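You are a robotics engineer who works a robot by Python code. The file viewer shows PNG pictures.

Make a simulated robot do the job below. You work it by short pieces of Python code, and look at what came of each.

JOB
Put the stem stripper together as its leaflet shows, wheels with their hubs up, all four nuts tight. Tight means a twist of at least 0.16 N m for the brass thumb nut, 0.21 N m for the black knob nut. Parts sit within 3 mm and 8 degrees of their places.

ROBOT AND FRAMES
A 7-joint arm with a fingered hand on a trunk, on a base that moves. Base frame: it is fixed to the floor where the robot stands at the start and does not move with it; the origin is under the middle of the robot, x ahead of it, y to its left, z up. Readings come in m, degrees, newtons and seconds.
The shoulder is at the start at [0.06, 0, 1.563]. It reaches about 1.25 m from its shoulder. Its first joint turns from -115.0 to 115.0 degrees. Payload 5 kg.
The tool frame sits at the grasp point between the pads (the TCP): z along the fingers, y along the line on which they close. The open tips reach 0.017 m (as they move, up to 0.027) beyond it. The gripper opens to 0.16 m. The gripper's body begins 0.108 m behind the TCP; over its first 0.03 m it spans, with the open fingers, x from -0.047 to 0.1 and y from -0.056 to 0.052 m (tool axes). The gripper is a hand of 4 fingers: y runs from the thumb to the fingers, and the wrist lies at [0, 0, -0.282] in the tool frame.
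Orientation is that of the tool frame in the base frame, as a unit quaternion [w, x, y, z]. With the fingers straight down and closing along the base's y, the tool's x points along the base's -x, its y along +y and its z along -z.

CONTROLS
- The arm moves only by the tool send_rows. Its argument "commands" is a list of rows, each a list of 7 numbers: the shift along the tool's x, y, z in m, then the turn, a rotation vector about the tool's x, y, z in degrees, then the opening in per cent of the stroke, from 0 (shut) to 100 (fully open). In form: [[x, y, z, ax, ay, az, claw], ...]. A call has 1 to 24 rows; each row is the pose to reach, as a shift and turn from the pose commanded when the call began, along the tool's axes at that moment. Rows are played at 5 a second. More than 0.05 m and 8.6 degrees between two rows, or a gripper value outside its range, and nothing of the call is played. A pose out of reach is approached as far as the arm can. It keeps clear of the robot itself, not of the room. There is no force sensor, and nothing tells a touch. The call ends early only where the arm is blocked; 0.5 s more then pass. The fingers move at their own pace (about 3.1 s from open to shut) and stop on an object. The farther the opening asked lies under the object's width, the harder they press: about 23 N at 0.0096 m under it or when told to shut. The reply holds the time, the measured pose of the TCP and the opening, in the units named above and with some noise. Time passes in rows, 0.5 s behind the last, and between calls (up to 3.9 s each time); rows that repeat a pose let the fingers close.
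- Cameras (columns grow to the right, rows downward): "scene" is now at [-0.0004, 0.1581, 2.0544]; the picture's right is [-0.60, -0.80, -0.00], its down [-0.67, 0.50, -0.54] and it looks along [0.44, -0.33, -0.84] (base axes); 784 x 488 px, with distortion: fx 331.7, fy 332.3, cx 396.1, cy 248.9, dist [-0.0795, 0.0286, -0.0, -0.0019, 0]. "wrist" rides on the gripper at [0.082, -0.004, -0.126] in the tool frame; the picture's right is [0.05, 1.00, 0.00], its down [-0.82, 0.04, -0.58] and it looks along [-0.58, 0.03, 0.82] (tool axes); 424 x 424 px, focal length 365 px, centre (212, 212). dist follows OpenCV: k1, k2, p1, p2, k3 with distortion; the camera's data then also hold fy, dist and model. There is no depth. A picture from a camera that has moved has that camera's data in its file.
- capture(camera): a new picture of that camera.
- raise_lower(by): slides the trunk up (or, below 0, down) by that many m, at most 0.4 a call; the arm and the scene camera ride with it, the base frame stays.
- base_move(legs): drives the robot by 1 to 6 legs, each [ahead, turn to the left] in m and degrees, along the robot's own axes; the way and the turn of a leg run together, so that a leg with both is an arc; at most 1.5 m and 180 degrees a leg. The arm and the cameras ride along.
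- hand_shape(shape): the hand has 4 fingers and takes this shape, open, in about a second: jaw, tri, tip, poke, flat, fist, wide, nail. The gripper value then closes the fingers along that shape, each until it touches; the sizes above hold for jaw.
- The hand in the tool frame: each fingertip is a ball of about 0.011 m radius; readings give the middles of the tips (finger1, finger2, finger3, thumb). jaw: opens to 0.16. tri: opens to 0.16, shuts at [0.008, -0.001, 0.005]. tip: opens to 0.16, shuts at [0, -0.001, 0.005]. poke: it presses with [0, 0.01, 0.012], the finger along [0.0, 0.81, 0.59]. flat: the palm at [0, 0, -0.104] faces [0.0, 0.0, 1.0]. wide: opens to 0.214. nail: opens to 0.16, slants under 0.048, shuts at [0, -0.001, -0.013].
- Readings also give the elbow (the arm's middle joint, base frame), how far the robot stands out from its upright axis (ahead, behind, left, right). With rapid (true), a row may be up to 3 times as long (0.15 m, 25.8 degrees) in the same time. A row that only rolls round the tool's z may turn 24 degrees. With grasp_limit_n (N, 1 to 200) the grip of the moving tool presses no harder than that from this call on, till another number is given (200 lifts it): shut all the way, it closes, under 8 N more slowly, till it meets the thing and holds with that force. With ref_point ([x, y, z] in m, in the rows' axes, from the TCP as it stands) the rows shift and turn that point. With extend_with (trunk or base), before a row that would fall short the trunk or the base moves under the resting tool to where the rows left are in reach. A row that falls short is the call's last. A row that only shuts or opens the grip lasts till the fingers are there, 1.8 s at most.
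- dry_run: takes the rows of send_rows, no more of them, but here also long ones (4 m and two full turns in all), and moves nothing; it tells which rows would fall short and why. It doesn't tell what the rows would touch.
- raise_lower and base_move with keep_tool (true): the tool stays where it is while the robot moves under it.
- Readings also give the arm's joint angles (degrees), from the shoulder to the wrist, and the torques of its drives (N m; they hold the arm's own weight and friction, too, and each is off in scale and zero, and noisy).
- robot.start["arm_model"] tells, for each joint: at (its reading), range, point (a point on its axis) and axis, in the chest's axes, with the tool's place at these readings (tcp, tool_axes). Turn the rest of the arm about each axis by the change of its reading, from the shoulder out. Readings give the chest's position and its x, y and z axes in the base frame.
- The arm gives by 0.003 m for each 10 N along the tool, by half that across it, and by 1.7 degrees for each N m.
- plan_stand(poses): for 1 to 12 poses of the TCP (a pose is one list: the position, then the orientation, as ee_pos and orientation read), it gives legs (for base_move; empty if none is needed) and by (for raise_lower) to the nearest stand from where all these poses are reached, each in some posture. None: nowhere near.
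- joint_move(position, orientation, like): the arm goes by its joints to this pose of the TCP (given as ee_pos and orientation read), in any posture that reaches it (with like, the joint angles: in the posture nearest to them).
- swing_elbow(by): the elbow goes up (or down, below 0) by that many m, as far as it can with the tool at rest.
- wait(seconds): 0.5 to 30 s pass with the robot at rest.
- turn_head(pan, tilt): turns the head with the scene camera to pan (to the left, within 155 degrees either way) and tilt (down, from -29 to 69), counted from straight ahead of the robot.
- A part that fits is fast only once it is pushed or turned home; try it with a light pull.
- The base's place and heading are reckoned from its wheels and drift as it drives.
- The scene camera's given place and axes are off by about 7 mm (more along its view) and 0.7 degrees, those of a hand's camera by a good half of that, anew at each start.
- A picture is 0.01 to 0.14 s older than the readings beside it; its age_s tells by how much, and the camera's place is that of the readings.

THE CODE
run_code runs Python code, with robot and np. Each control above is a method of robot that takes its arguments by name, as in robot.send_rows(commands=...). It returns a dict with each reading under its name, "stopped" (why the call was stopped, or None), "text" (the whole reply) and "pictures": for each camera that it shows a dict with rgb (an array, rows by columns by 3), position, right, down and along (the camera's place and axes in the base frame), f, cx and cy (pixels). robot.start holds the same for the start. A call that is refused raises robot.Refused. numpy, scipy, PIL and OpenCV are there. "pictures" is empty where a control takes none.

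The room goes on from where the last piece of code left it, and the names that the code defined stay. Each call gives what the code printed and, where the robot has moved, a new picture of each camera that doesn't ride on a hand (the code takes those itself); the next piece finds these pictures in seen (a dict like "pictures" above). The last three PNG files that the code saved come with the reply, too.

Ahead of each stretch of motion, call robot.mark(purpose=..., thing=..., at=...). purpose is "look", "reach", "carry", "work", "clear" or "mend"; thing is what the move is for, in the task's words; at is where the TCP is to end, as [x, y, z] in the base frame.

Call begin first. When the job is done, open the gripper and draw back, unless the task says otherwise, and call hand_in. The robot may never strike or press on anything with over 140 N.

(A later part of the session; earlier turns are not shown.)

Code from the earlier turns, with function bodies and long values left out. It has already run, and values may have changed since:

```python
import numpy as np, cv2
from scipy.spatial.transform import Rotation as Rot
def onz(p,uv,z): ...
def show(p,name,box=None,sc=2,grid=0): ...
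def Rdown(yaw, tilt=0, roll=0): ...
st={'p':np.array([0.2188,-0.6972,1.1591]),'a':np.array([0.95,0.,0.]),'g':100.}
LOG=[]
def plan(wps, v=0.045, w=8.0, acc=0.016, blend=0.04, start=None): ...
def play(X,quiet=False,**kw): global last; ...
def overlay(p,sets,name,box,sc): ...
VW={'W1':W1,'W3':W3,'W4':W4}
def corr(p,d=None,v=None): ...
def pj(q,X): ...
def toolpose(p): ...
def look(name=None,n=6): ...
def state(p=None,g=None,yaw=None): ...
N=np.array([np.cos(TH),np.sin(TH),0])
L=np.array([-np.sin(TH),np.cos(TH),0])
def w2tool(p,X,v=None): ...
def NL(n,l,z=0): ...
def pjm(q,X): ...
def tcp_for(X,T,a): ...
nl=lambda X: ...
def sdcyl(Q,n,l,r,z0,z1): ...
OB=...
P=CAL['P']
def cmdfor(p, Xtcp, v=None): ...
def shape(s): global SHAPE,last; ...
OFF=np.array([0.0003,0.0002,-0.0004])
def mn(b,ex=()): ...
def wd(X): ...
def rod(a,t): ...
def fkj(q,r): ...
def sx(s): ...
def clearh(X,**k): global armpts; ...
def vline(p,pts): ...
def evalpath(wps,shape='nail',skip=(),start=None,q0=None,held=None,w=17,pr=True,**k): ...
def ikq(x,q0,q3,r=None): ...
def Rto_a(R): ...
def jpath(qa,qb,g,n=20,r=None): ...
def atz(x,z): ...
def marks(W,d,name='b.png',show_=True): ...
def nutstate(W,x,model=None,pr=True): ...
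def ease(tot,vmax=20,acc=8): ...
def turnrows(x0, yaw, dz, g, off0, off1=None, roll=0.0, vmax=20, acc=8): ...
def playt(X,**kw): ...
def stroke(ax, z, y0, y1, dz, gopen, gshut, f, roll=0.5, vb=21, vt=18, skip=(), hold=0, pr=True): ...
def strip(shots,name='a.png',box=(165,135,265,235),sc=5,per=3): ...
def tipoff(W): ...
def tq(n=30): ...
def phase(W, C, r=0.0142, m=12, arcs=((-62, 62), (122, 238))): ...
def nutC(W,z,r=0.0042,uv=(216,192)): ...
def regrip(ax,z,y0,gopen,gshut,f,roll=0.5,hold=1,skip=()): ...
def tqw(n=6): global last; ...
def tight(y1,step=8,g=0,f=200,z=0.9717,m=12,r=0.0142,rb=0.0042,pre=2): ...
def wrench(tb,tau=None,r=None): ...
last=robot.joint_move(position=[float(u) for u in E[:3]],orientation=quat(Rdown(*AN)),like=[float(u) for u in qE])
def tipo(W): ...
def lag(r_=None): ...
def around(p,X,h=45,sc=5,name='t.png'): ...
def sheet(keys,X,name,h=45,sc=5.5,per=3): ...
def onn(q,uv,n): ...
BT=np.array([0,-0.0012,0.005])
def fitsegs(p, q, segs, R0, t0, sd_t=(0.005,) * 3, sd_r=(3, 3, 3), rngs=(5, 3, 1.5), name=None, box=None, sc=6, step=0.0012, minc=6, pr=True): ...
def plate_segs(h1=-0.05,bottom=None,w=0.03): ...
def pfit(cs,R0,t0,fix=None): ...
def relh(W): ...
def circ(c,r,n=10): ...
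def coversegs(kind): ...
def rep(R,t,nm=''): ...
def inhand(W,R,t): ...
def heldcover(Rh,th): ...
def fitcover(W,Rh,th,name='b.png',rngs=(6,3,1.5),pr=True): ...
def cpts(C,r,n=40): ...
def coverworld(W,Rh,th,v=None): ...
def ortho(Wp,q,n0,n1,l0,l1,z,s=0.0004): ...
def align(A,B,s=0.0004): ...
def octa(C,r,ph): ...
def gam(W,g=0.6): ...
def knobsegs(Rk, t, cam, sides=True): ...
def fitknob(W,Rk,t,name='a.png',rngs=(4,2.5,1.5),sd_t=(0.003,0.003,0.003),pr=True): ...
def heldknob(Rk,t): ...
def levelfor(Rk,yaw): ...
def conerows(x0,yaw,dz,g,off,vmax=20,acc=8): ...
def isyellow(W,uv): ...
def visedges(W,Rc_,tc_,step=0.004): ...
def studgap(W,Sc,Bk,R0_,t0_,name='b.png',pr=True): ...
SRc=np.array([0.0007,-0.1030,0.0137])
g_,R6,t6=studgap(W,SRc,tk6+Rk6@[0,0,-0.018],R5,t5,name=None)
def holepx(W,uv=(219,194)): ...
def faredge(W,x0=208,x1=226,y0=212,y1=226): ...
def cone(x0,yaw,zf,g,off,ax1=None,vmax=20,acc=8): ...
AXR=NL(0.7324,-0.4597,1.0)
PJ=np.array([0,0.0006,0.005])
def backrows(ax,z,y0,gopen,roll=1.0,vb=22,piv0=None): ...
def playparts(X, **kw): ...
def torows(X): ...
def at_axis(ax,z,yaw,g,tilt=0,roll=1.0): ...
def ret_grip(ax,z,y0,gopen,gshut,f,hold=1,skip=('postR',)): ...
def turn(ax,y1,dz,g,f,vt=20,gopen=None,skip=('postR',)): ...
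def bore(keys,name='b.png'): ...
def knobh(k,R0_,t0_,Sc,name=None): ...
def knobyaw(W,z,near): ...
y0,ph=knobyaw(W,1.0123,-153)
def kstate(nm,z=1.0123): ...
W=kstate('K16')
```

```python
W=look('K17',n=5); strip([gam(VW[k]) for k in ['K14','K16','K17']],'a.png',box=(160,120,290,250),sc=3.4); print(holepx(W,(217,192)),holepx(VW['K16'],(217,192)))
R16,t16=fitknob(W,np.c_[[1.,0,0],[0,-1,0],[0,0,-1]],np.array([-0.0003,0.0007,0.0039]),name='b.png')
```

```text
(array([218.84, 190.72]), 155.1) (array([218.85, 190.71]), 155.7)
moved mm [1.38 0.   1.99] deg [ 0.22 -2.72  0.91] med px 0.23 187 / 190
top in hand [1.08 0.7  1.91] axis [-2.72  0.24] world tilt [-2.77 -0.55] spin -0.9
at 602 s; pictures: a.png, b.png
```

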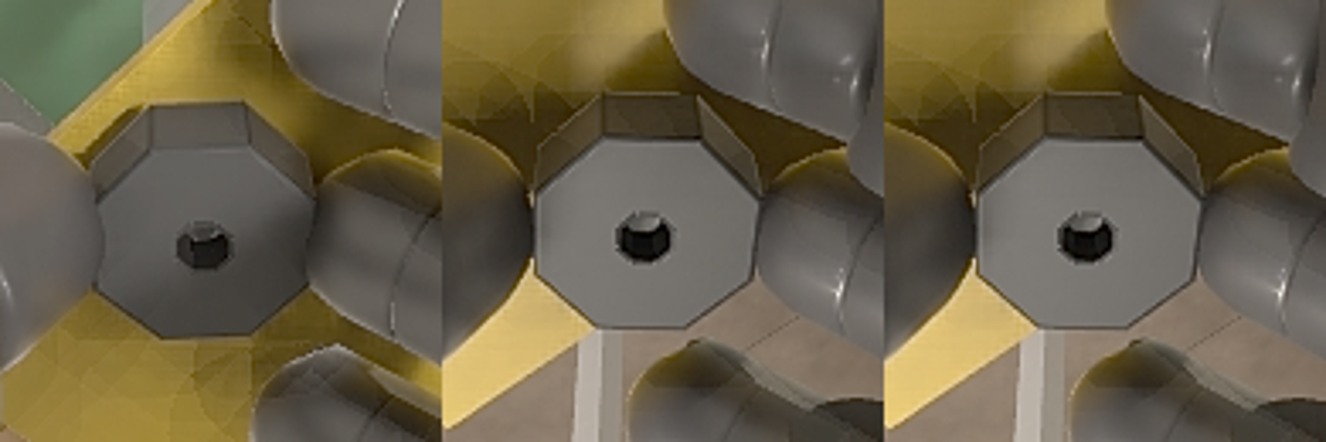

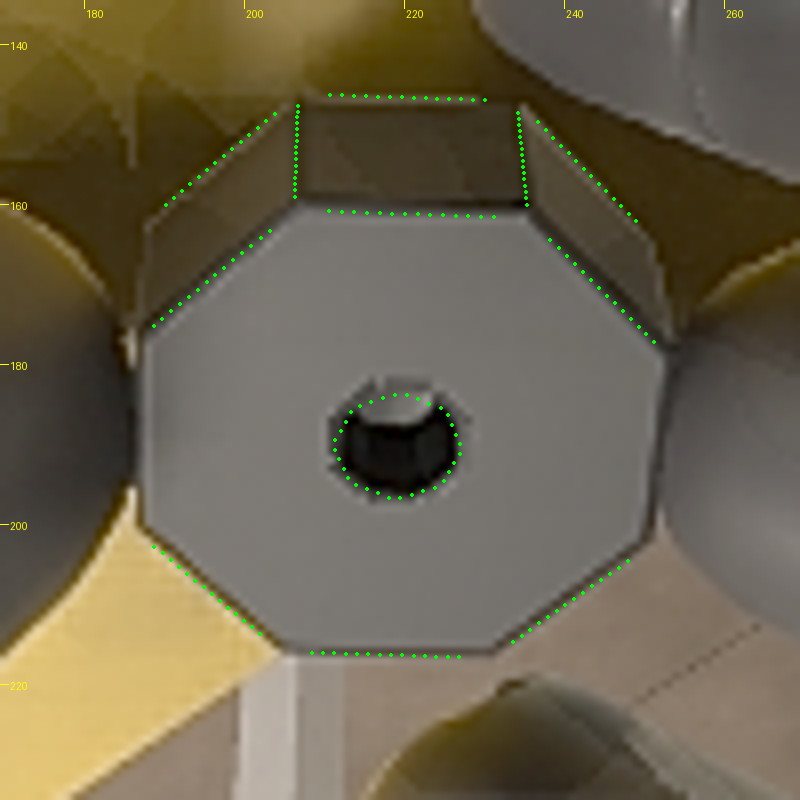

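```python
print(last['fingertips'])
x=state(p=st['p']-[0,0,0.001],g=0)
play(np.array([x]*4),grasp_limit_n=200)
W=kstate('K18'); print(last['fingertips']); show(gam(W),'a.png',box=(140,110,300,260),sc=5)
```

```text
[[0.0306, 0.0111, 0.0065], [-0.0006, 0.0252, 0.0069], [-0.0307, 0.0099, 0.006], [0.0002, -0.0245, 0.0037]]
t 603.0 pos [0.5106, -0.6937, 1.0139] err mm [-1.7  2.1 -0.1] w 0.013 q [-1.6, 41.9, -19.2, 110.5, 24.9, 30.5, -14.6] stop None
K18 yaw -153.3 phase 4.8 slip 0.6 tips 45.6 [0.0002 0.025  0.0063] [-0.0002 -0.0204  0.0025] in hand [-0.2  2.6  2.6] tq [0.25, -1.84, 0.02] lag -0.35
[[0.0304, -0.0012, 0.0007], [0.0002, 0.025, 0.0063], [-0.0303, -0.0018, 0.0019], [-0.0002, -0.0204, 0.0025]]
at 603 s; pictures: scene, a.png
```

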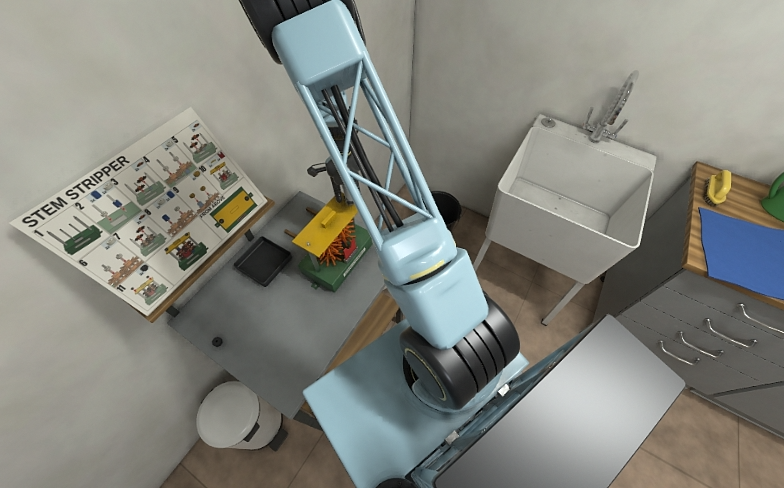

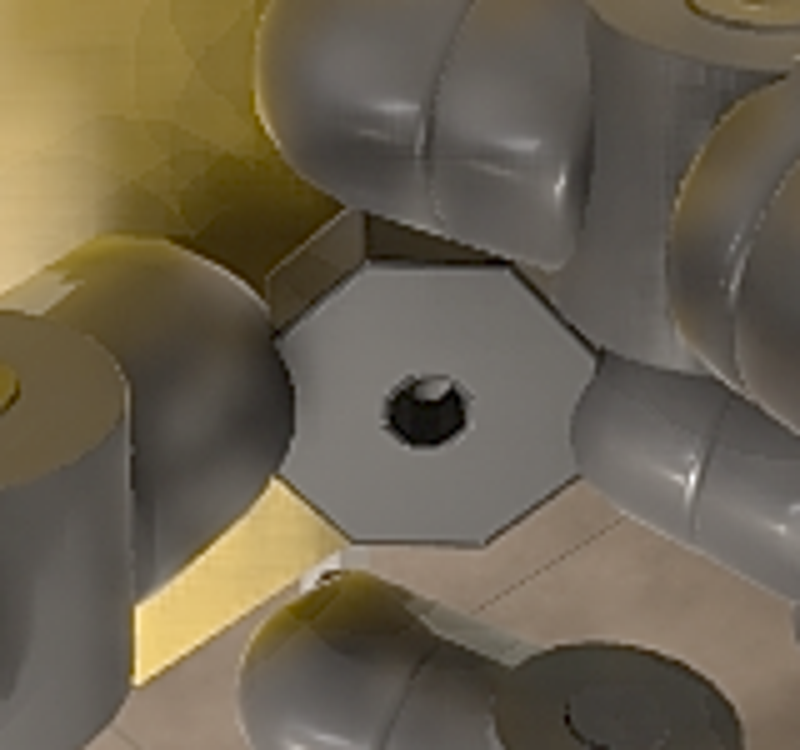

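```python
PJ0=PJ.copy(); PJ=np.array([0,0.0036,0.005])
def kturn(dy,g=0,f=200,n=None,dz=0,ax=None):
    ax=AXR if ax is None else ax; x0=state(); U=ease(dy,8,5); zc=(x0[:3]+st['R']@PJ)[2]+PJ[2]
    return playt(np.array([at_axis(ax,zc+dz*u,x0[3]+dy*u,g,*x0[4:6]) for u in U]),grasp_limit_n=f,quiet=True)
kturn(-20); W=kstate('K19'); print(st['R'].T@(np.array(last['ee_pos'])-st['p'])*1000); show(gam(W),'a.png',box=(140,110,300,260),sc=5)
```

```text
K19 yaw -173.3 phase 29.5 slip 0.3 tips 45.2 [-0.0002  0.0258  0.0072] [-0.0001 -0.0192  0.0031] in hand [-0.9  3.4  2.7] tq [0.22, -0.71, -0.08] lag -0.05
[-0.764  -1.7373 -0.5416]
at 604 s; pictures: scene, a.png
```

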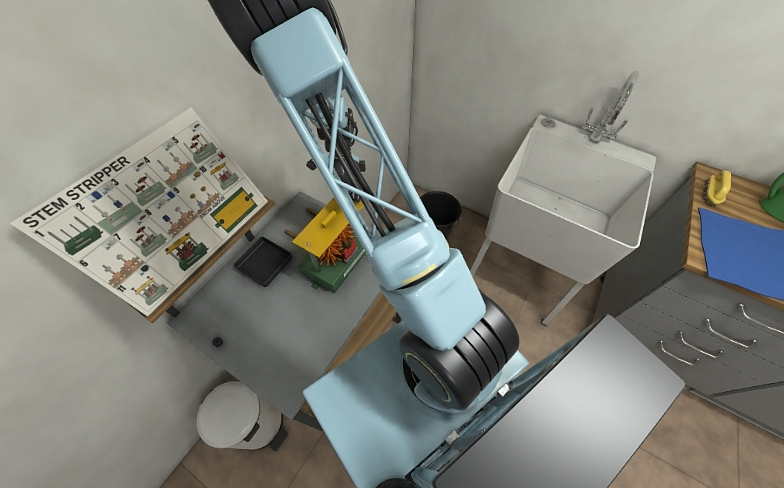

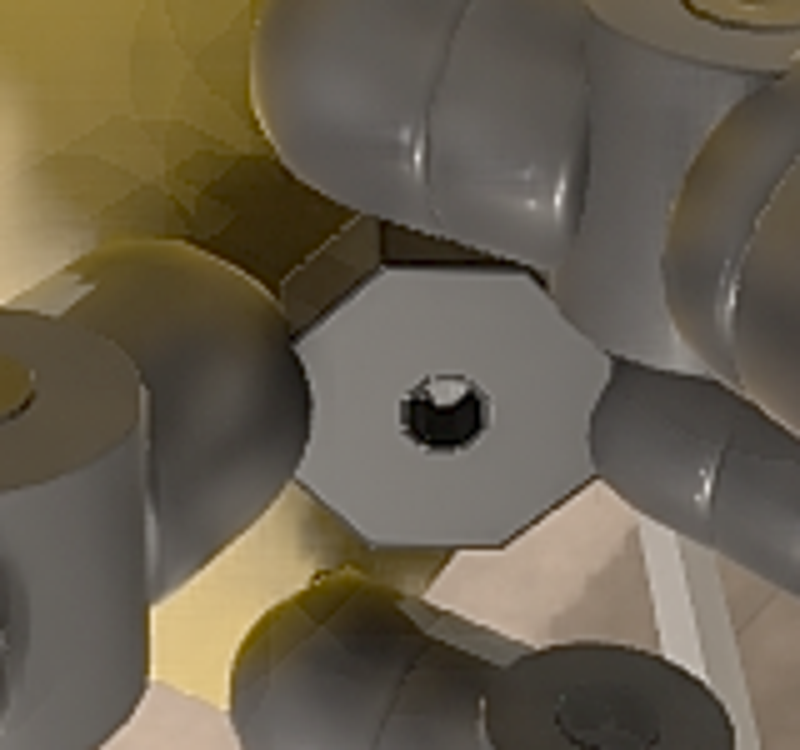

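```python
def slipof(W,z=1.0123):
    q=corr(W); C=onz(q,holepx(W,(221,192))[0],z); ph=phase(gam(W),C,r=0.0149,m=8,arcs=((-62,62),(122,238)))[0]; return (ph+22.5-W['st']['a'][0]+22.5)%45-22.5
PJ=np.array([0,0.0042,0.005]); n=20
while st['a'][0]>-310:
    kturn(-28,dz=-0.00007); W=kstate('K%d'%n); n+=1
    if abs(slipof(W))>3: break
show(gam(W),'a.png',box=(140,110,300,260),sc=5)
```

```text
K20 yaw -201.3 phase 4.0 slip 2.8 tips 45.2 [-0.0002  0.0258  0.0072] [-0.0001 -0.0192  0.0031] in hand [-0.5  3.3  2.2] tq [-0.01, -1.1, -0.29] lag 0.1
K21 yaw -229.3 phase 22.5 slip 4.3 tips 45.2 [-0.0002  0.0258  0.0072] [-0.0001 -0.0192  0.0031] in hand [-1.7  3.5  3.9] tq [0.05, -0.84, -0.06] lag 0.38
at 607 s; pictures: scene, a.png
```

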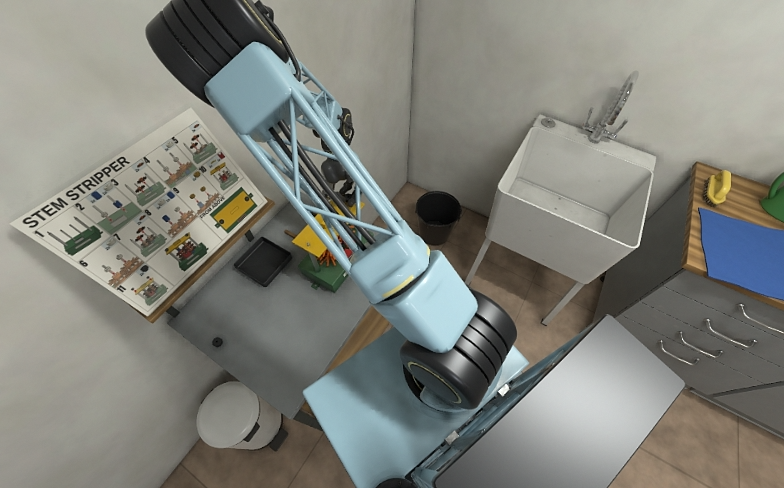

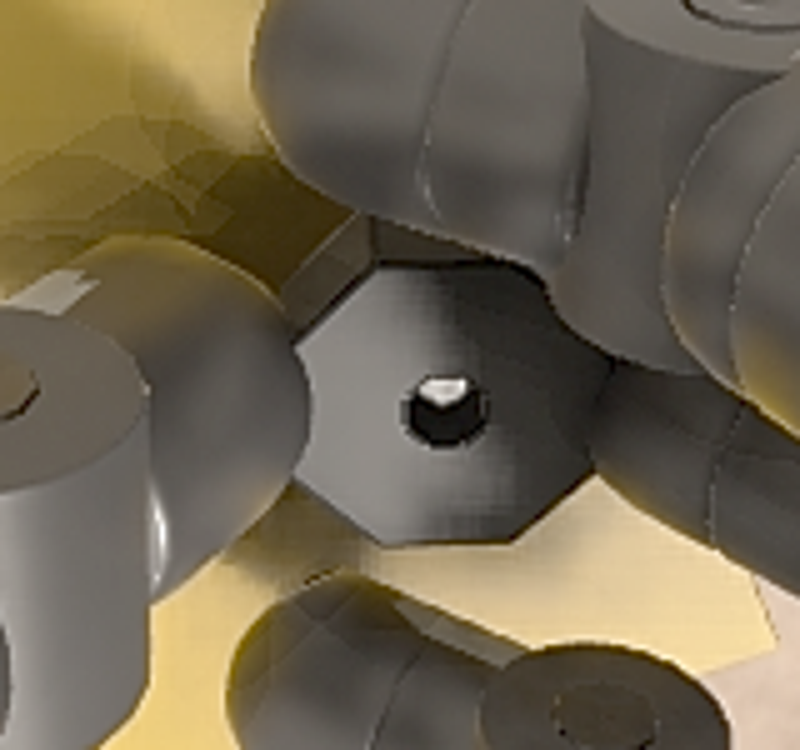

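```python
while st['a'][0]>-315:
    kturn(-28,dz=-0.00007); W=kstate('K%d'%n); n+=1
    if abs(slipof(W))>7.5: break
show(gam(W),'a.png',box=(140,110,300,260),sc=5)
```

```text
K22 yaw -257.3 phase 0.4 slip 10.2 tips 46.2 [-0.0003  0.0268  0.0071] [-0.0001 -0.0192  0.0031] in hand [-0.3  3.4  2. ] tq [-0.36, -0.46, 0.4] lag 0.54
at 608 s; pictures: scene, a.png
```

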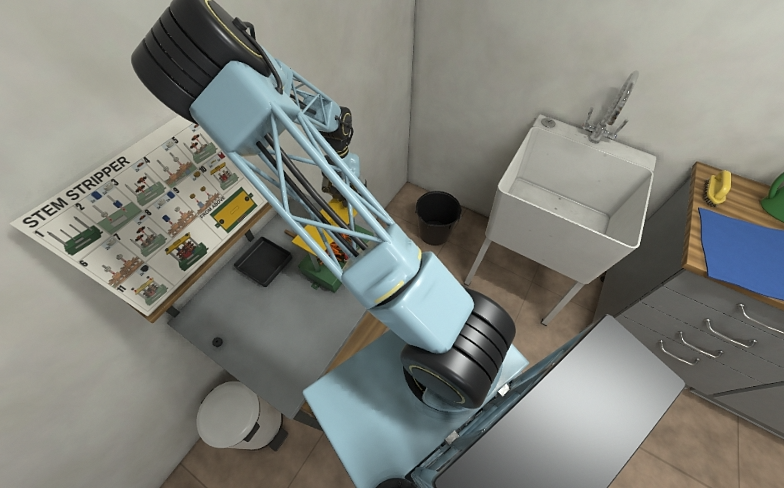

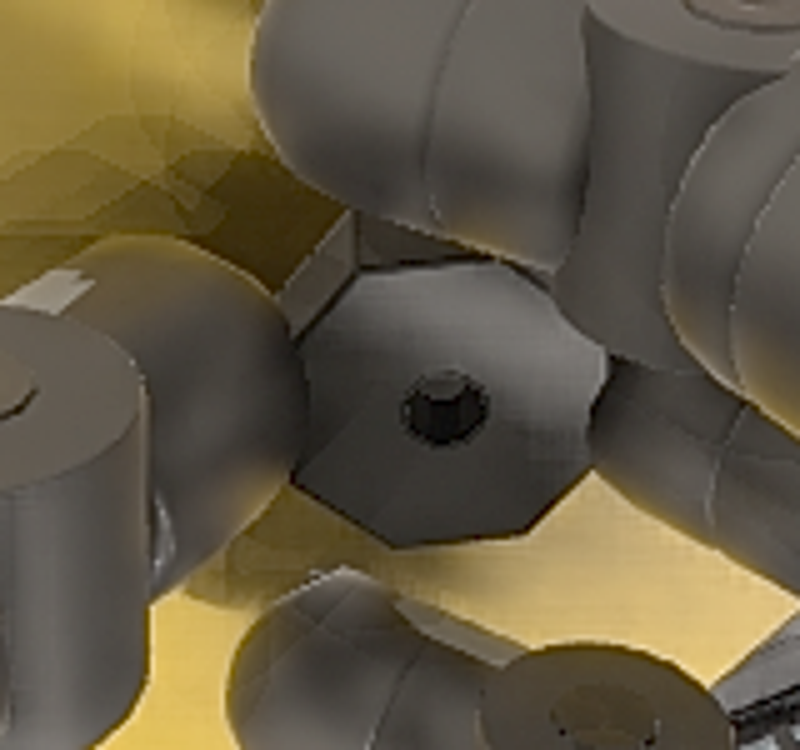

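```python
for _ in range(2):
    kturn(-6); W=kstate('K%d'%n); n+=1
show(gam(W),'a.png',box=(140,110,300,260),sc=5)
```

```text
K23 yaw -263.3 phase 41.6 slip 12.4 tips 46.2 [-0.0003  0.0268  0.0071] [-0.0001 -0.0192  0.0031] in hand [-2.   3.6  3.6] tq [-0.08, -0.89, 0.19] lag 0.52
K24 yaw -269.3 phase 36.9 slip 13.7 tips 46.2 [-0.0003  0.0268  0.0071] [-0.0001 -0.0192  0.0031] in hand [-1.5  3.7  3.1] tq [-0.43, -0.45, 0.47] lag 0.68
at 610 s; pictures: scene, a.png
```

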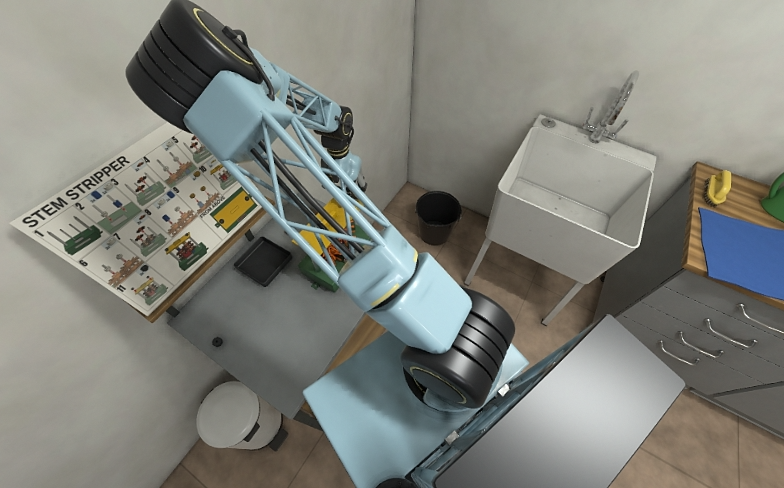

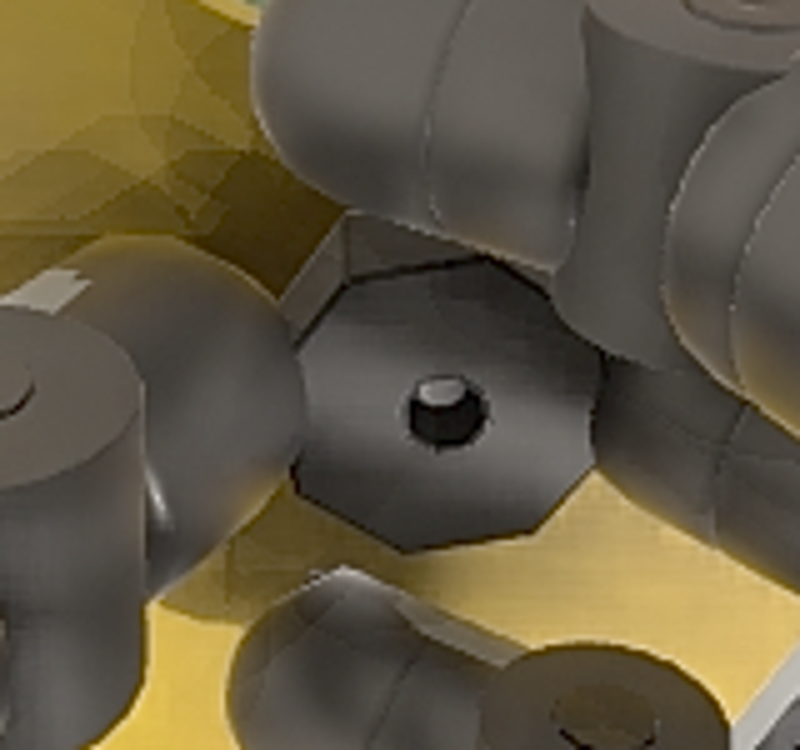

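```python
r=robot.capture(camera='wrist'); print([k for k in r if k!='pictures']); print(r['text'][:600])
for k in ['K14','K16','K19','K20','K21','K22','K23','K24']:
    Wk_=VW[k]; print(k,Rot.from_matrix(toolpose(Wk_)[1]@Wk_['st']['R'].T).as_rotvec(degrees=True).round(2),toolpose(Wk_)[0][2].round(4),Wk_['st']['p'][2].round(4))
```

```text
['stopped', 'text', 'taken']
taken
K14 [-0.03 -0.1  -0.08] 1.016 1.0147
K16 [-0.23  0.12 -0.31] 1.0162 1.015
K19 [-0.25  0.07 -0.11] 1.015 1.014
K20 [-0.28  0.1  -0.03] 1.0144 1.0139
K21 [-0.29  0.13  0.5 ] 1.0161 1.0138
K22 [-0.13  0.14  0.55] 1.0143 1.0138
K23 [-0.26  0.17  0.7 ] 1.0159 1.0138
K24 [-0.16 -0.17  0.54] 1.0153 1.0138
at 610 s; pictures: none, as the robot has not moved
```

```python
for _ in range(2):
    kturn(-6); W=kstate('K%d'%n); n+=1
    if slipof(W)>18 or slipof(W)<0: break
show(gam(W),'a.png',box=(140,110,300,260),sc=5)
```

```text
K25 yaw -275.3 phase 32.7 slip 15.5 tips 46.2 [-0.0003  0.0268  0.0071] [-0.0001 -0.0192  0.0031] in hand [-1.5  3.8  4.3] tq [-0.28, -0.16, 0.37] lag 1.0
K26 yaw -281.3 phase 37.5 slip -18.7 tips 46.2 [-0.0003  0.0268  0.0071] [-0.0001 -0.0192  0.0031] in hand [1.1 3.4 1.5] tq [-0.35, -1.32, 0.11] lag 0.75
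at 612 s; pictures: scene, a.png
```

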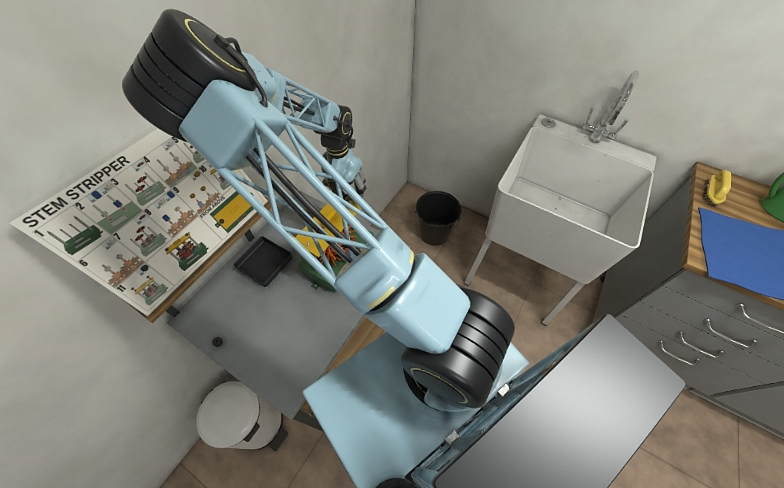

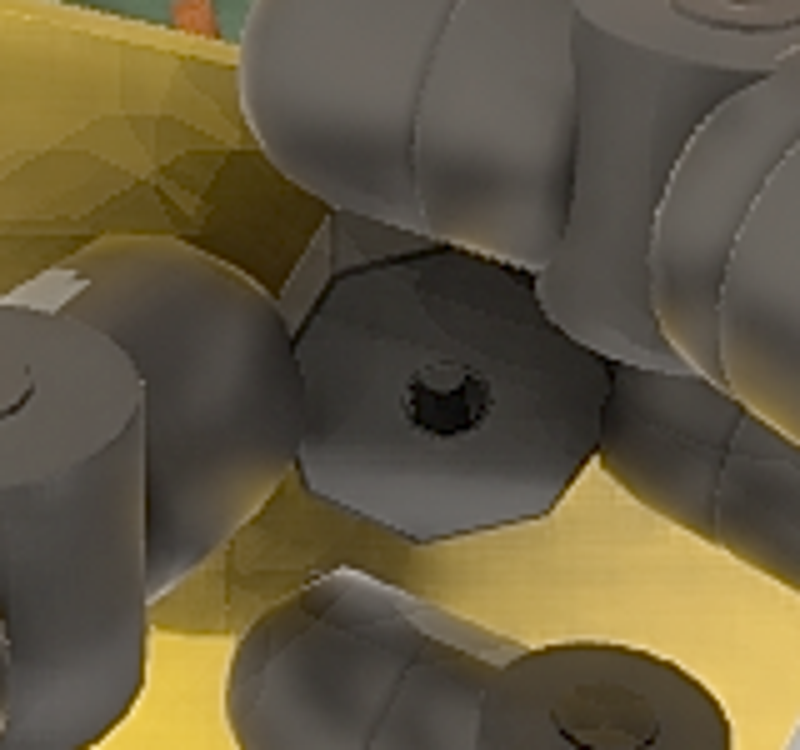

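```python
PJ=PJ0.copy()
OB['knobR']=lambda Q:sdcyl(Q,0.7324,-0.4595,0.015,0.994,1.0125)
K2=NL(0.870,0.105,0.7988)
pu=st['p']+[0,0,0.04]; s0=dict(p=pu,a=np.array([-275.,0,1]),g=100)
for tl in (16,18,20):
    a=(-21.5,tl,2.0); pt=tcp_for(K2-[0,0,0.003],BT,a); zt_=Rdown(*a)[:,2]
    wps=[dict(p=NL(0.69,-0.33,1.075),yaw=-200,g=70,b=0.05),dict(p=NL(0.69,-0.05,1.03),yaw=-85,g=46,b=0.06),dict(p=NL(0.735,0.09,0.92),yaw=-28,tilt=tl-4,g=44,b=0.05),dict(p=pt-0.05*zt_,yaw=a[0],tilt=tl,roll=a[2])]
    X,Q,b,ac=evalpath(wps,shape='tip',start=s0,v=0.045,w=8.4); print(Q[:,4:].round().T.astype(int),wd(X).min())
    evalpath([dict(p=pt,g=40)],shape='tip',start=dict(p=X[-1,:3],a=X[-1,3:6],g=X[-1,6]),q0=Q[-1],skip=('knob2',))
```

```text
36 q [-46.  62.  -6. 108. -16.  -6. -47.] q4max 133.0 {'board': (27, 'neck', 35)} arm {'board': (31, 35)}
[[ 54  54  52  51  50  48  47  45  43  41  40  38  37  35  34  32  30  28  25  23  21  18  15  13  10   7   4   1  -2  -4  -7 -10 -12 -14 -15 -16]
 [ 46  44  42  40  38  37  35  33  31  29  27  26  24  22  21  19  18  17  16  15  14  13  13  12  11  10   7   5   2   0  -3  -6  -7  -6  -6  -6]
 [ 88  83  77  70  64  57  51  45  39  33  28  23  18  14   9   5   1  -3  -7 -10 -13 -17 -20 -23 -26 -28 -30 -32 -34 -37 -39 -42 -44 -45 -46 -47]] 0.4622935729122308
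3 q [-46.  67.  -6. 103. -15.  -6. -47.] q4max 107.0 {'table': (2, 'th', 2), 'board': (20, 'neck', 2)} arm {'board': (23, 1)}
36 q [-49.  62.  -9. 110. -15.  -9. -45.] q4max 133.0 {} arm {'board': (43, 35)}
[[ 54  54  52  51  50  48  47  45  43  41  40  38  37  35  34  32  30  28  25  23  21  18  15  13  10   7   4   1  -1  -4  -7  -9 -11 -13 -14 -15]
 [ 46  44  42  40  38  36  35  33  31  29  27  26  24  22  21  19  18  17  16  15  14  13  13  12  11   9   7   4   1  -2  -5  -9 -10 -10  -9  -9]
 [ 88  83  77  70  64  57  51  45  39  33  28  23  18  14   9   5   1  -3  -7 -10 -14 -17 -20 -23 -25 -27 -29 -31 -33 -36 -38 -41 -43 -44 -45 -45]] 0.4622876689959352
3 q [-48.  68.  -8. 104. -15.  -9. -45.] q4max 108.0 {'table': (2, 'th', 2), 'board': (30, 'neck', 2)} arm {'board': (33, 2)}
36 q [-51.  62. -11. 111. -14. -12. -44.] q4max 133.0 {} arm {'board': (54, 35)}
[[ 54  54  52  51  50  48  47  45  43  41  40  38  37  35  34  32  30  28  25  23  20  18  15  13  10   7   4   1  -1  -4  -6  -8 -11 -12 -14 -14]
 [ 46  44  42  40  38  36  35  33  31  29  27  26  24  22  21  19  18  17  16  15  14  13  13  12  11   9   6   3   0  -3  -7 -11 -13 -13 -12 -12]
 [ 88  83  77  70  63  57  51  45  39  33  28  23  18  14   9   5   1  -3  -7 -10 -14 -17 -20 -23 -25 -27 -29 -30 -33 -35 -37 -40 -42 -43 -44 -44]] 0.46227996867313403
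3 q [-50.  68. -10. 105. -14. -13. -44.] q4max 109.0 {'table': (2, 'th', 2)} arm {'board': (43, 2)}
at 612 s; pictures: none, as the robot has not moved
```

```python
pu=st['p']+[0,0,0.045]+L*0.012
robot.mark(purpose='clear',thing='black knob nut',at=[float(u) for u in pu])
xo=state(g=42); X1=plan([dict(p=st['p']+[0,0,0.02],g=46,b=0.01),dict(p=pu,yaw=-262,g=60)],start=dict(p=st['p'],a=st['a'],g=42/1.6)); print(mn(clearh(X1,shape='jaw')))
play(np.vstack([[xo],X1]),grasp_limit_n=8)
W=look('K27',n=6); show(gam(W),'b.png',box=(110,30,330,250),sc=4)
tl=18; a=(-21.5,tl,2.0); pt=tcp_for(K2-[0,0,0.003],BT,a); zt_=Rdown(*a)[:,2]
robot.mark(purpose='reach',thing='black knob nut',at=[float(u) for u in pt])
shape('tip')
wps=[dict(p=NL(0.69,-0.33,1.075),yaw=-200,g=70,b=0.05),dict(p=NL(0.69,-0.05,1.03),yaw=-85,g=46,b=0.06),dict(p=NL(0.735,0.09,0.92),yaw=-28,tilt=tl-4,g=44,b=0.05),dict(p=pt-0.05*zt_,yaw=a[0],tilt=tl,roll=a[2])]
X,Q,b,ac=evalpath(wps,shape='tip',v=0.045,w=8.4); assert min(v[0] for v in b.values())>0.02
play(X)
W=look('L1'); show(W,'a.png',sc=2,grid=40); print(last["joints allow a turn about the tool's z of"])
```

```text
knobR-f2 7
t 614.1 pos [0.5213, -0.6866, 1.0596] err mm [ 0.1 -0.5  0.8] w 0.06 q [-23.9, 47.4, -48.0, 109.8, 47.9, 45.7, 77.4] stop None
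35 q [-48.  57.  -8. 112. -19.  -7. -47.] q4max 134.0 {} arm {'board': (47, 34)}
t 620.1 pos [0.5853, -0.3991, 1.045] err mm [ 1.  -0.1 -2.2] w 0.0562 q [-27.1, 28.2, -14.2, 132.7, 19.3, 20.0, -8.6] stop None
t 623.9 pos [0.8323, -0.2156, 0.8488] err mm [0.5 0.4 0.7] w 0.0433 q [-48.7, 57.3, -8.6, 111.8, -20.1, -6.4, -46.7] stop None
[360.0, -210.0]
at 624 s; pictures: scene, b.png, a.png
```

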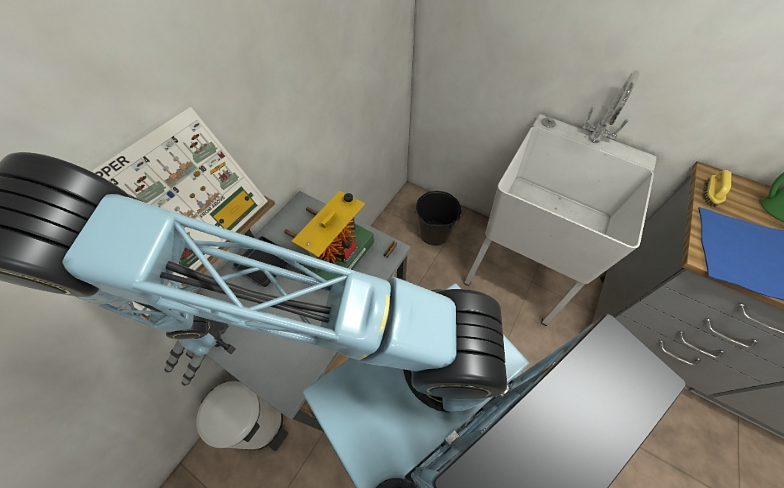

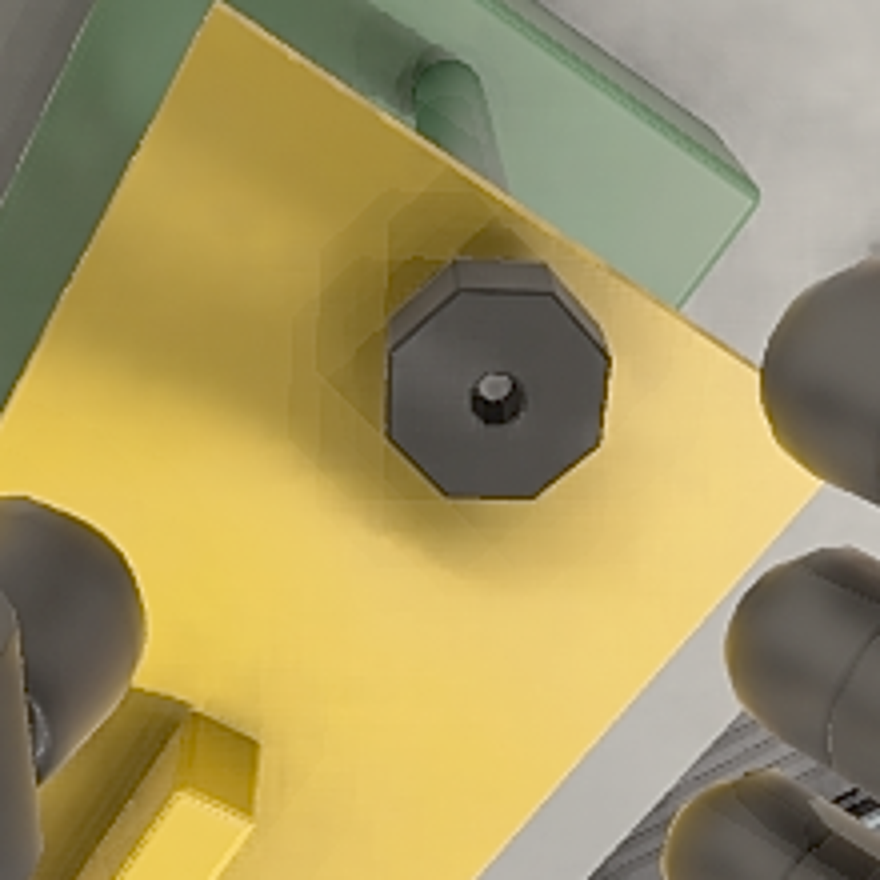

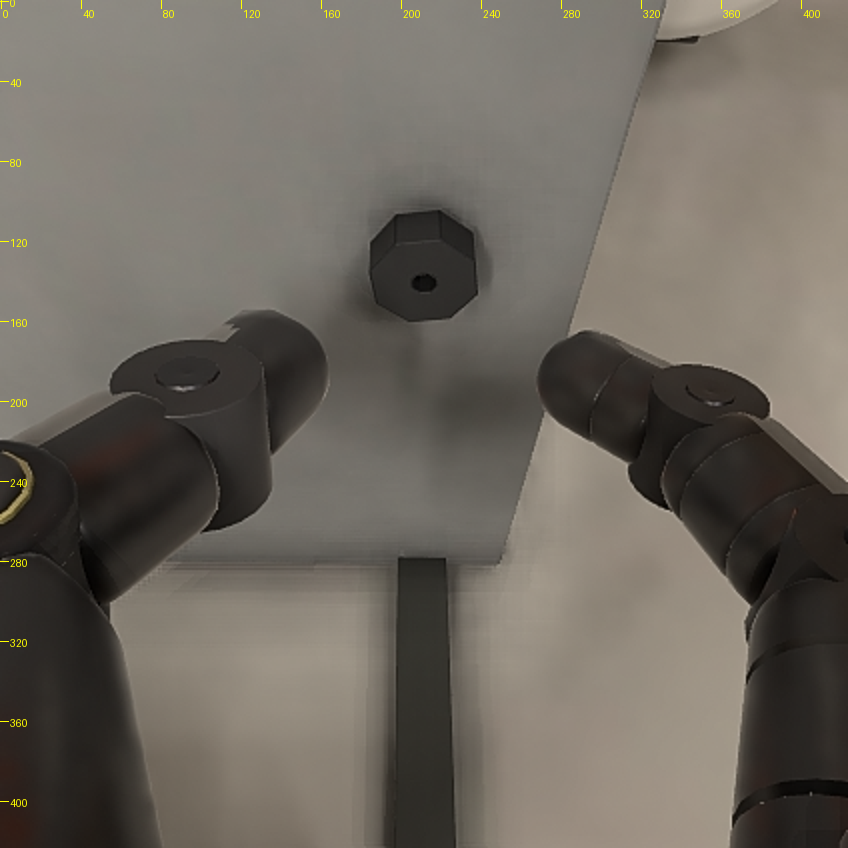

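```python
W=VW['L1']; q=corr(W); uv=holepx(W,(211,141))[0]; Ck=onz(q,uv,0.799); print(uv,nl(Ck))
ph=phase(gam(W),Ck,r=0.0149,m=8,arcs=((-180,-110),(110,180),(-70,70))); print(ph,(ph[0]+22.5+21.5+22.5)%45-22.5)
overlay(gam(W),[(pjm(q,octa(Ck,0.015,ph[0])),(0,255,0)),(pjm(q,octa(Ck-[0,0,0.012],0.015,ph[0])),(255,0,0))],'a.png',(175,95,255,175),10)
# table's left edge, as a check of height
for u in [(329,5),(300,100),(284,155),(250,278)]: print(nl(onz(q,u,0.781)))
W27=VW['K27']; q27=corr(W27); C27=onz(q27,holepx(W27,(234,129))[0],1.0123); print(nl(C27),phase(gam(W27),C27,r=0.0149,m=8,arcs=((-180,180),)))
```

```text
[211.65 141.09] n 0.8692 l 0.1049 z 0.7990
(np.float64(9.3), np.float64(15.06), np.float64(-6.22)) 8.299999999999997
n 0.8065 l 0.1523 z 0.7810
n 0.8546 l 0.1516 z 0.7810
n 0.8951 l 0.1515 z 0.7810
n 1.0628 l 0.1528 z 0.7810
n 0.7332 l -0.4576 z 1.0123 (np.float64(31.0), np.float64(15.07), np.float64(-10.56))
at 624 s; pictures: a.png
```

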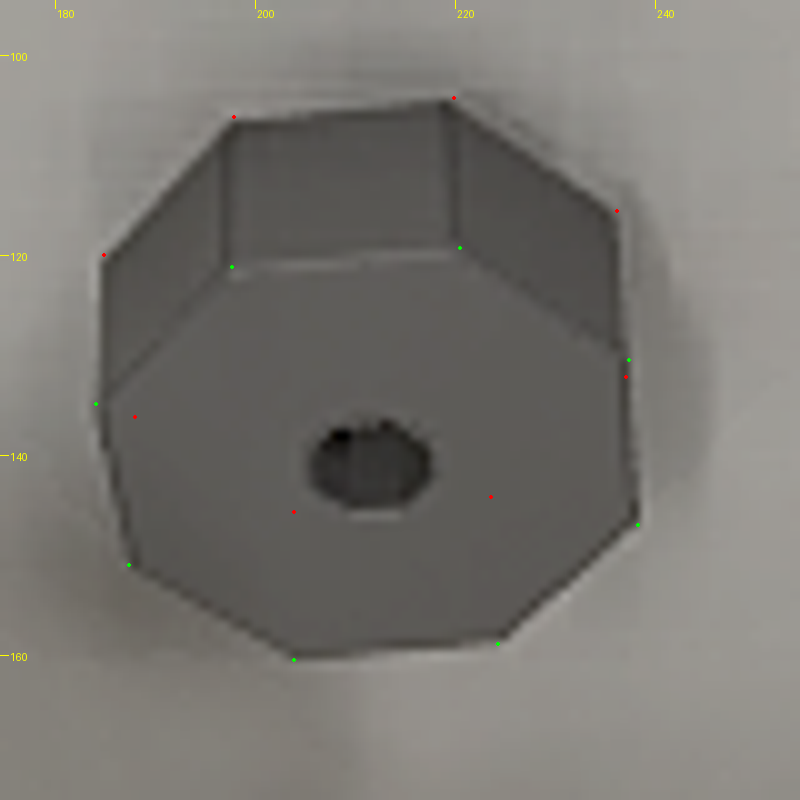

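```python
a=(-14,18,2.0); Xt=tcp_for(Ck-[0,0,0.0027],BT,a); pc=cmdfor(W,Xt); print(nl(Xt),nl(pc)); zt_=Rdown(*a)[:,2]
X,Q,b,ac=evalpath([dict(p=pc-0.018*zt_,yaw=a[0],tilt=a[1],b=0.01),dict(p=pc,g=40,v=0.010)],shape='tip',skip=('knob2',)); print(Q[:,5].round())
robot.mark(purpose='reach',thing='black knob nut',at=[float(u) for u in pc])
xc=X[-1].copy(); xc[6]=18/1.6
play(np.vstack([X,[xc]*6]),grasp_limit_n=8)
W=look('L2'); print(last['fingertips'],last['joint torques'])
q=corr(W); t0=w2tool(W,onz(q,holepx(W,(217,192))[0],0.799)); print(t0)
up=st['R'].T@[0,0,1.]; ex=np.array([1.,0,0]); ex=ex-up*(ex@up); ex/=np.linalg.norm(ex); Rk0=np.c_[ex,np.cross(up,ex),up]
Rk,tk=fitknob(W,Rk0,t0,sd_t=(0.001,0.001,0.0004))
```

```text
n 0.8676 l 0.1057 z 0.8011 n 0.8677 l 0.1047 z 0.8005
4 q [-45.  63.  -7. 107. -25.  -9. -51.] q4max 111.0 {'table': (2, 'th', 3), 'board': (28, 'neck', 3)} arm {'board': (25, 3)}
[-7. -8. -8. -9.]
t 627.1 pos [0.8467, -0.2206, 0.8004] err mm [ 1.1  0.5 -0.1] w 0.0247 q [-46.0, 62.9, -7.1, 107.2, -25.0, -8.6, -50.4] stop None
[[0.0298, 0.0973, 0.0033], [-0.0003, 0.0198, 0.0062], [-0.03, 0.1033, 0.0014], [0.0, -0.0261, 0.0049]] [-3.05, -39.47, 0.07, -5.01, -0.07, -0.78, 0.03]
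[ 0.0005 -0.002   0.0021]
moved mm [-0.73 -0.04 -0.69] deg [-0.73  0.31  1.42] med px 0.21 186 / 190
top in hand [-0.   -2.02  2.97] axis [-17.41   1.27] world tilt [-0.48 -0.63] spin -0.8
at 627 s; pictures: scene, a.png
```

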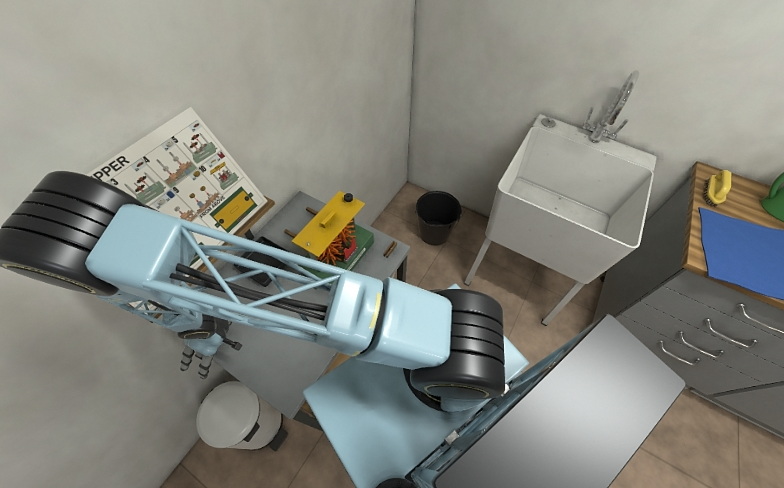

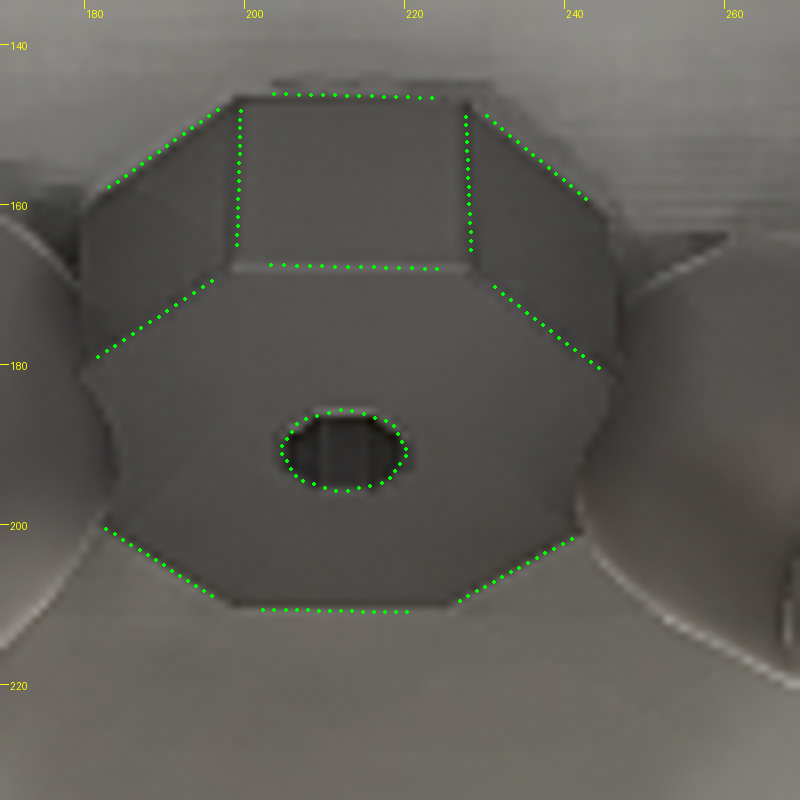

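```python
OB.pop('knob2',None); HELD=heldknob(Rk,tk); p0=st['p'].copy()
for yw in (20,0):
    a=levelfor(Rk,yw); pl=tcp_for(np.r_[P['postL'][:2],1.048],tk,a)-OFF
    wps=[dict(p=p0+[0,0,0.035]-N*0.012,b=0.02,v=0.02),dict(p=NL(0.755,0.04,0.92),b=0.05),dict(p=NL(0.735,-0.12,1.055),yaw=yw-12,b=0.05),dict(p=pl+[0,0,0.008]+L*0.02,yaw=yw-2,b=0.015),dict(p=pl,yaw=a[0],tilt=a[1],roll=a[2])]
    X,Q,b,ac=evalpath(wps,shape='tip',held=HELD,v=0.042,acc=0.012); print(Q[:,4:].round().T.astype(int), wd(X).min())
    evalpath([dict(d=[0,0,-0.033])],shape='tip',start=dict(p=X[-1,:3],a=X[-1,3:6],g=X[-1,6]),q0=Q[-1],skip=('postL',))
```

```text
17 q [  53.   50.   61.  128.  -61.   29. -103.] q4max 136.0 {'table': (4, 'held', 0), 'postL': (23, 'held', 16)} arm {'board': (29, 0)}
[[ -25  -25  -25  -25  -25  -26  -28  -33  -41  -52  -65  -71  -66  -63  -61  -61  -61]
 [  -8   -8   -9  -10  -12  -14  -15  -15  -13  -10   -3   12   18   23   27   29   29]
 [ -50  -50  -51  -51  -51  -52  -54  -56  -57  -57  -54  -62  -76  -89  -97 -102 -103]] 0.443687325208435
3 q [  50.   52.   56.  128.  -66.   26. -100.] q4max 128.0 {'cover': (7, 'th', 2)} arm {}
17 q [ 42.  39.  47. 132. -62.  16. -79.] q4max 137.0 {'table': (4, 'held', 0), 'postL': (23, 'held', 16)} arm {'board': (29, 0)}
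[[-25 -25 -25 -25 -25 -25 -27 -30 -34 -40 -46 -54 -60 -62 -61 -61 -62]
 [ -8  -8  -9 -10 -12 -14 -15 -14 -13 -10  -7  -2   3   9  13  15  16]
 [-50 -50 -51 -51 -51 -52 -53 -54 -55 -55 -54 -53 -56 -64 -73 -78 -79]] 0.431911766947357
3 q [ 35.  40.  38. 132. -68.  10. -73.] q4max 132.0 {'cover': (7, 'th', 2)} arm {}
at 627 s; pictures: none, as the robot has not moved
```

```python
yw=12; a=levelfor(Rk,yw); pl=tcp_for(np.r_[P['postL'][:2],1.046],tk,a)-OFF
wps=[dict(p=p0+[0,0,0.035]-N*0.012,b=0.02,v=0.02),dict(p=NL(0.755,0.04,0.92),b=0.05),dict(p=NL(0.745,-0.12,1.055),yaw=yw-12,b=0.05),dict(p=pl+[0,0,0.008]+L*0.02,yaw=yw-2,b=0.015),dict(p=pl,yaw=a[0],tilt=a[1],roll=a[2])]
X,Q,b,ac=evalpath(wps,shape='tip',held=HELD,v=0.042,acc=0.012)
robot.mark(purpose='carry',thing='black knob nut',at=[float(u) for u in np.r_[P['postL'][:2],1.02]])
play(X,grasp_limit_n=8)
W=look('L3',n=8); Rk,tk=fitknob(W,Rk,tk,sd_t=(0.0007,0.001,0.0004)); show(W,'b.png',sc=2,grid=40); print(pj(corr(W),P['postL']),last["joints allow a turn about the tool's z of"])
```

```text
17 q [ 50.  46.  56. 130. -62.  23. -94.] q4max 135.0 {'table': (4, 'held', 0), 'postL': (21, 'held', 16)} arm {'board': (29, 0)}
t 632.0 pos [0.5864, -0.503, 1.0493] err mm [-0.2  0.3  0. ] w 0.0238 q [-10.1, 30.8, -15.7, 129.7, -115.3, -26.2, -28.7] stop None
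moved mm [ 0.04 -0.96  0.13] deg [ 2.02 -1.13 -1.05] med px 0.1 187 / 190
top in hand [ 0.02 -1.05  2.86] axis [-18.44   3.3 ] world tilt [0.67 2.21] spin 0.3
[210.4495 131.0836] [210.0, -180.0]
at 632 s; pictures: scene, a.png, b.png
```

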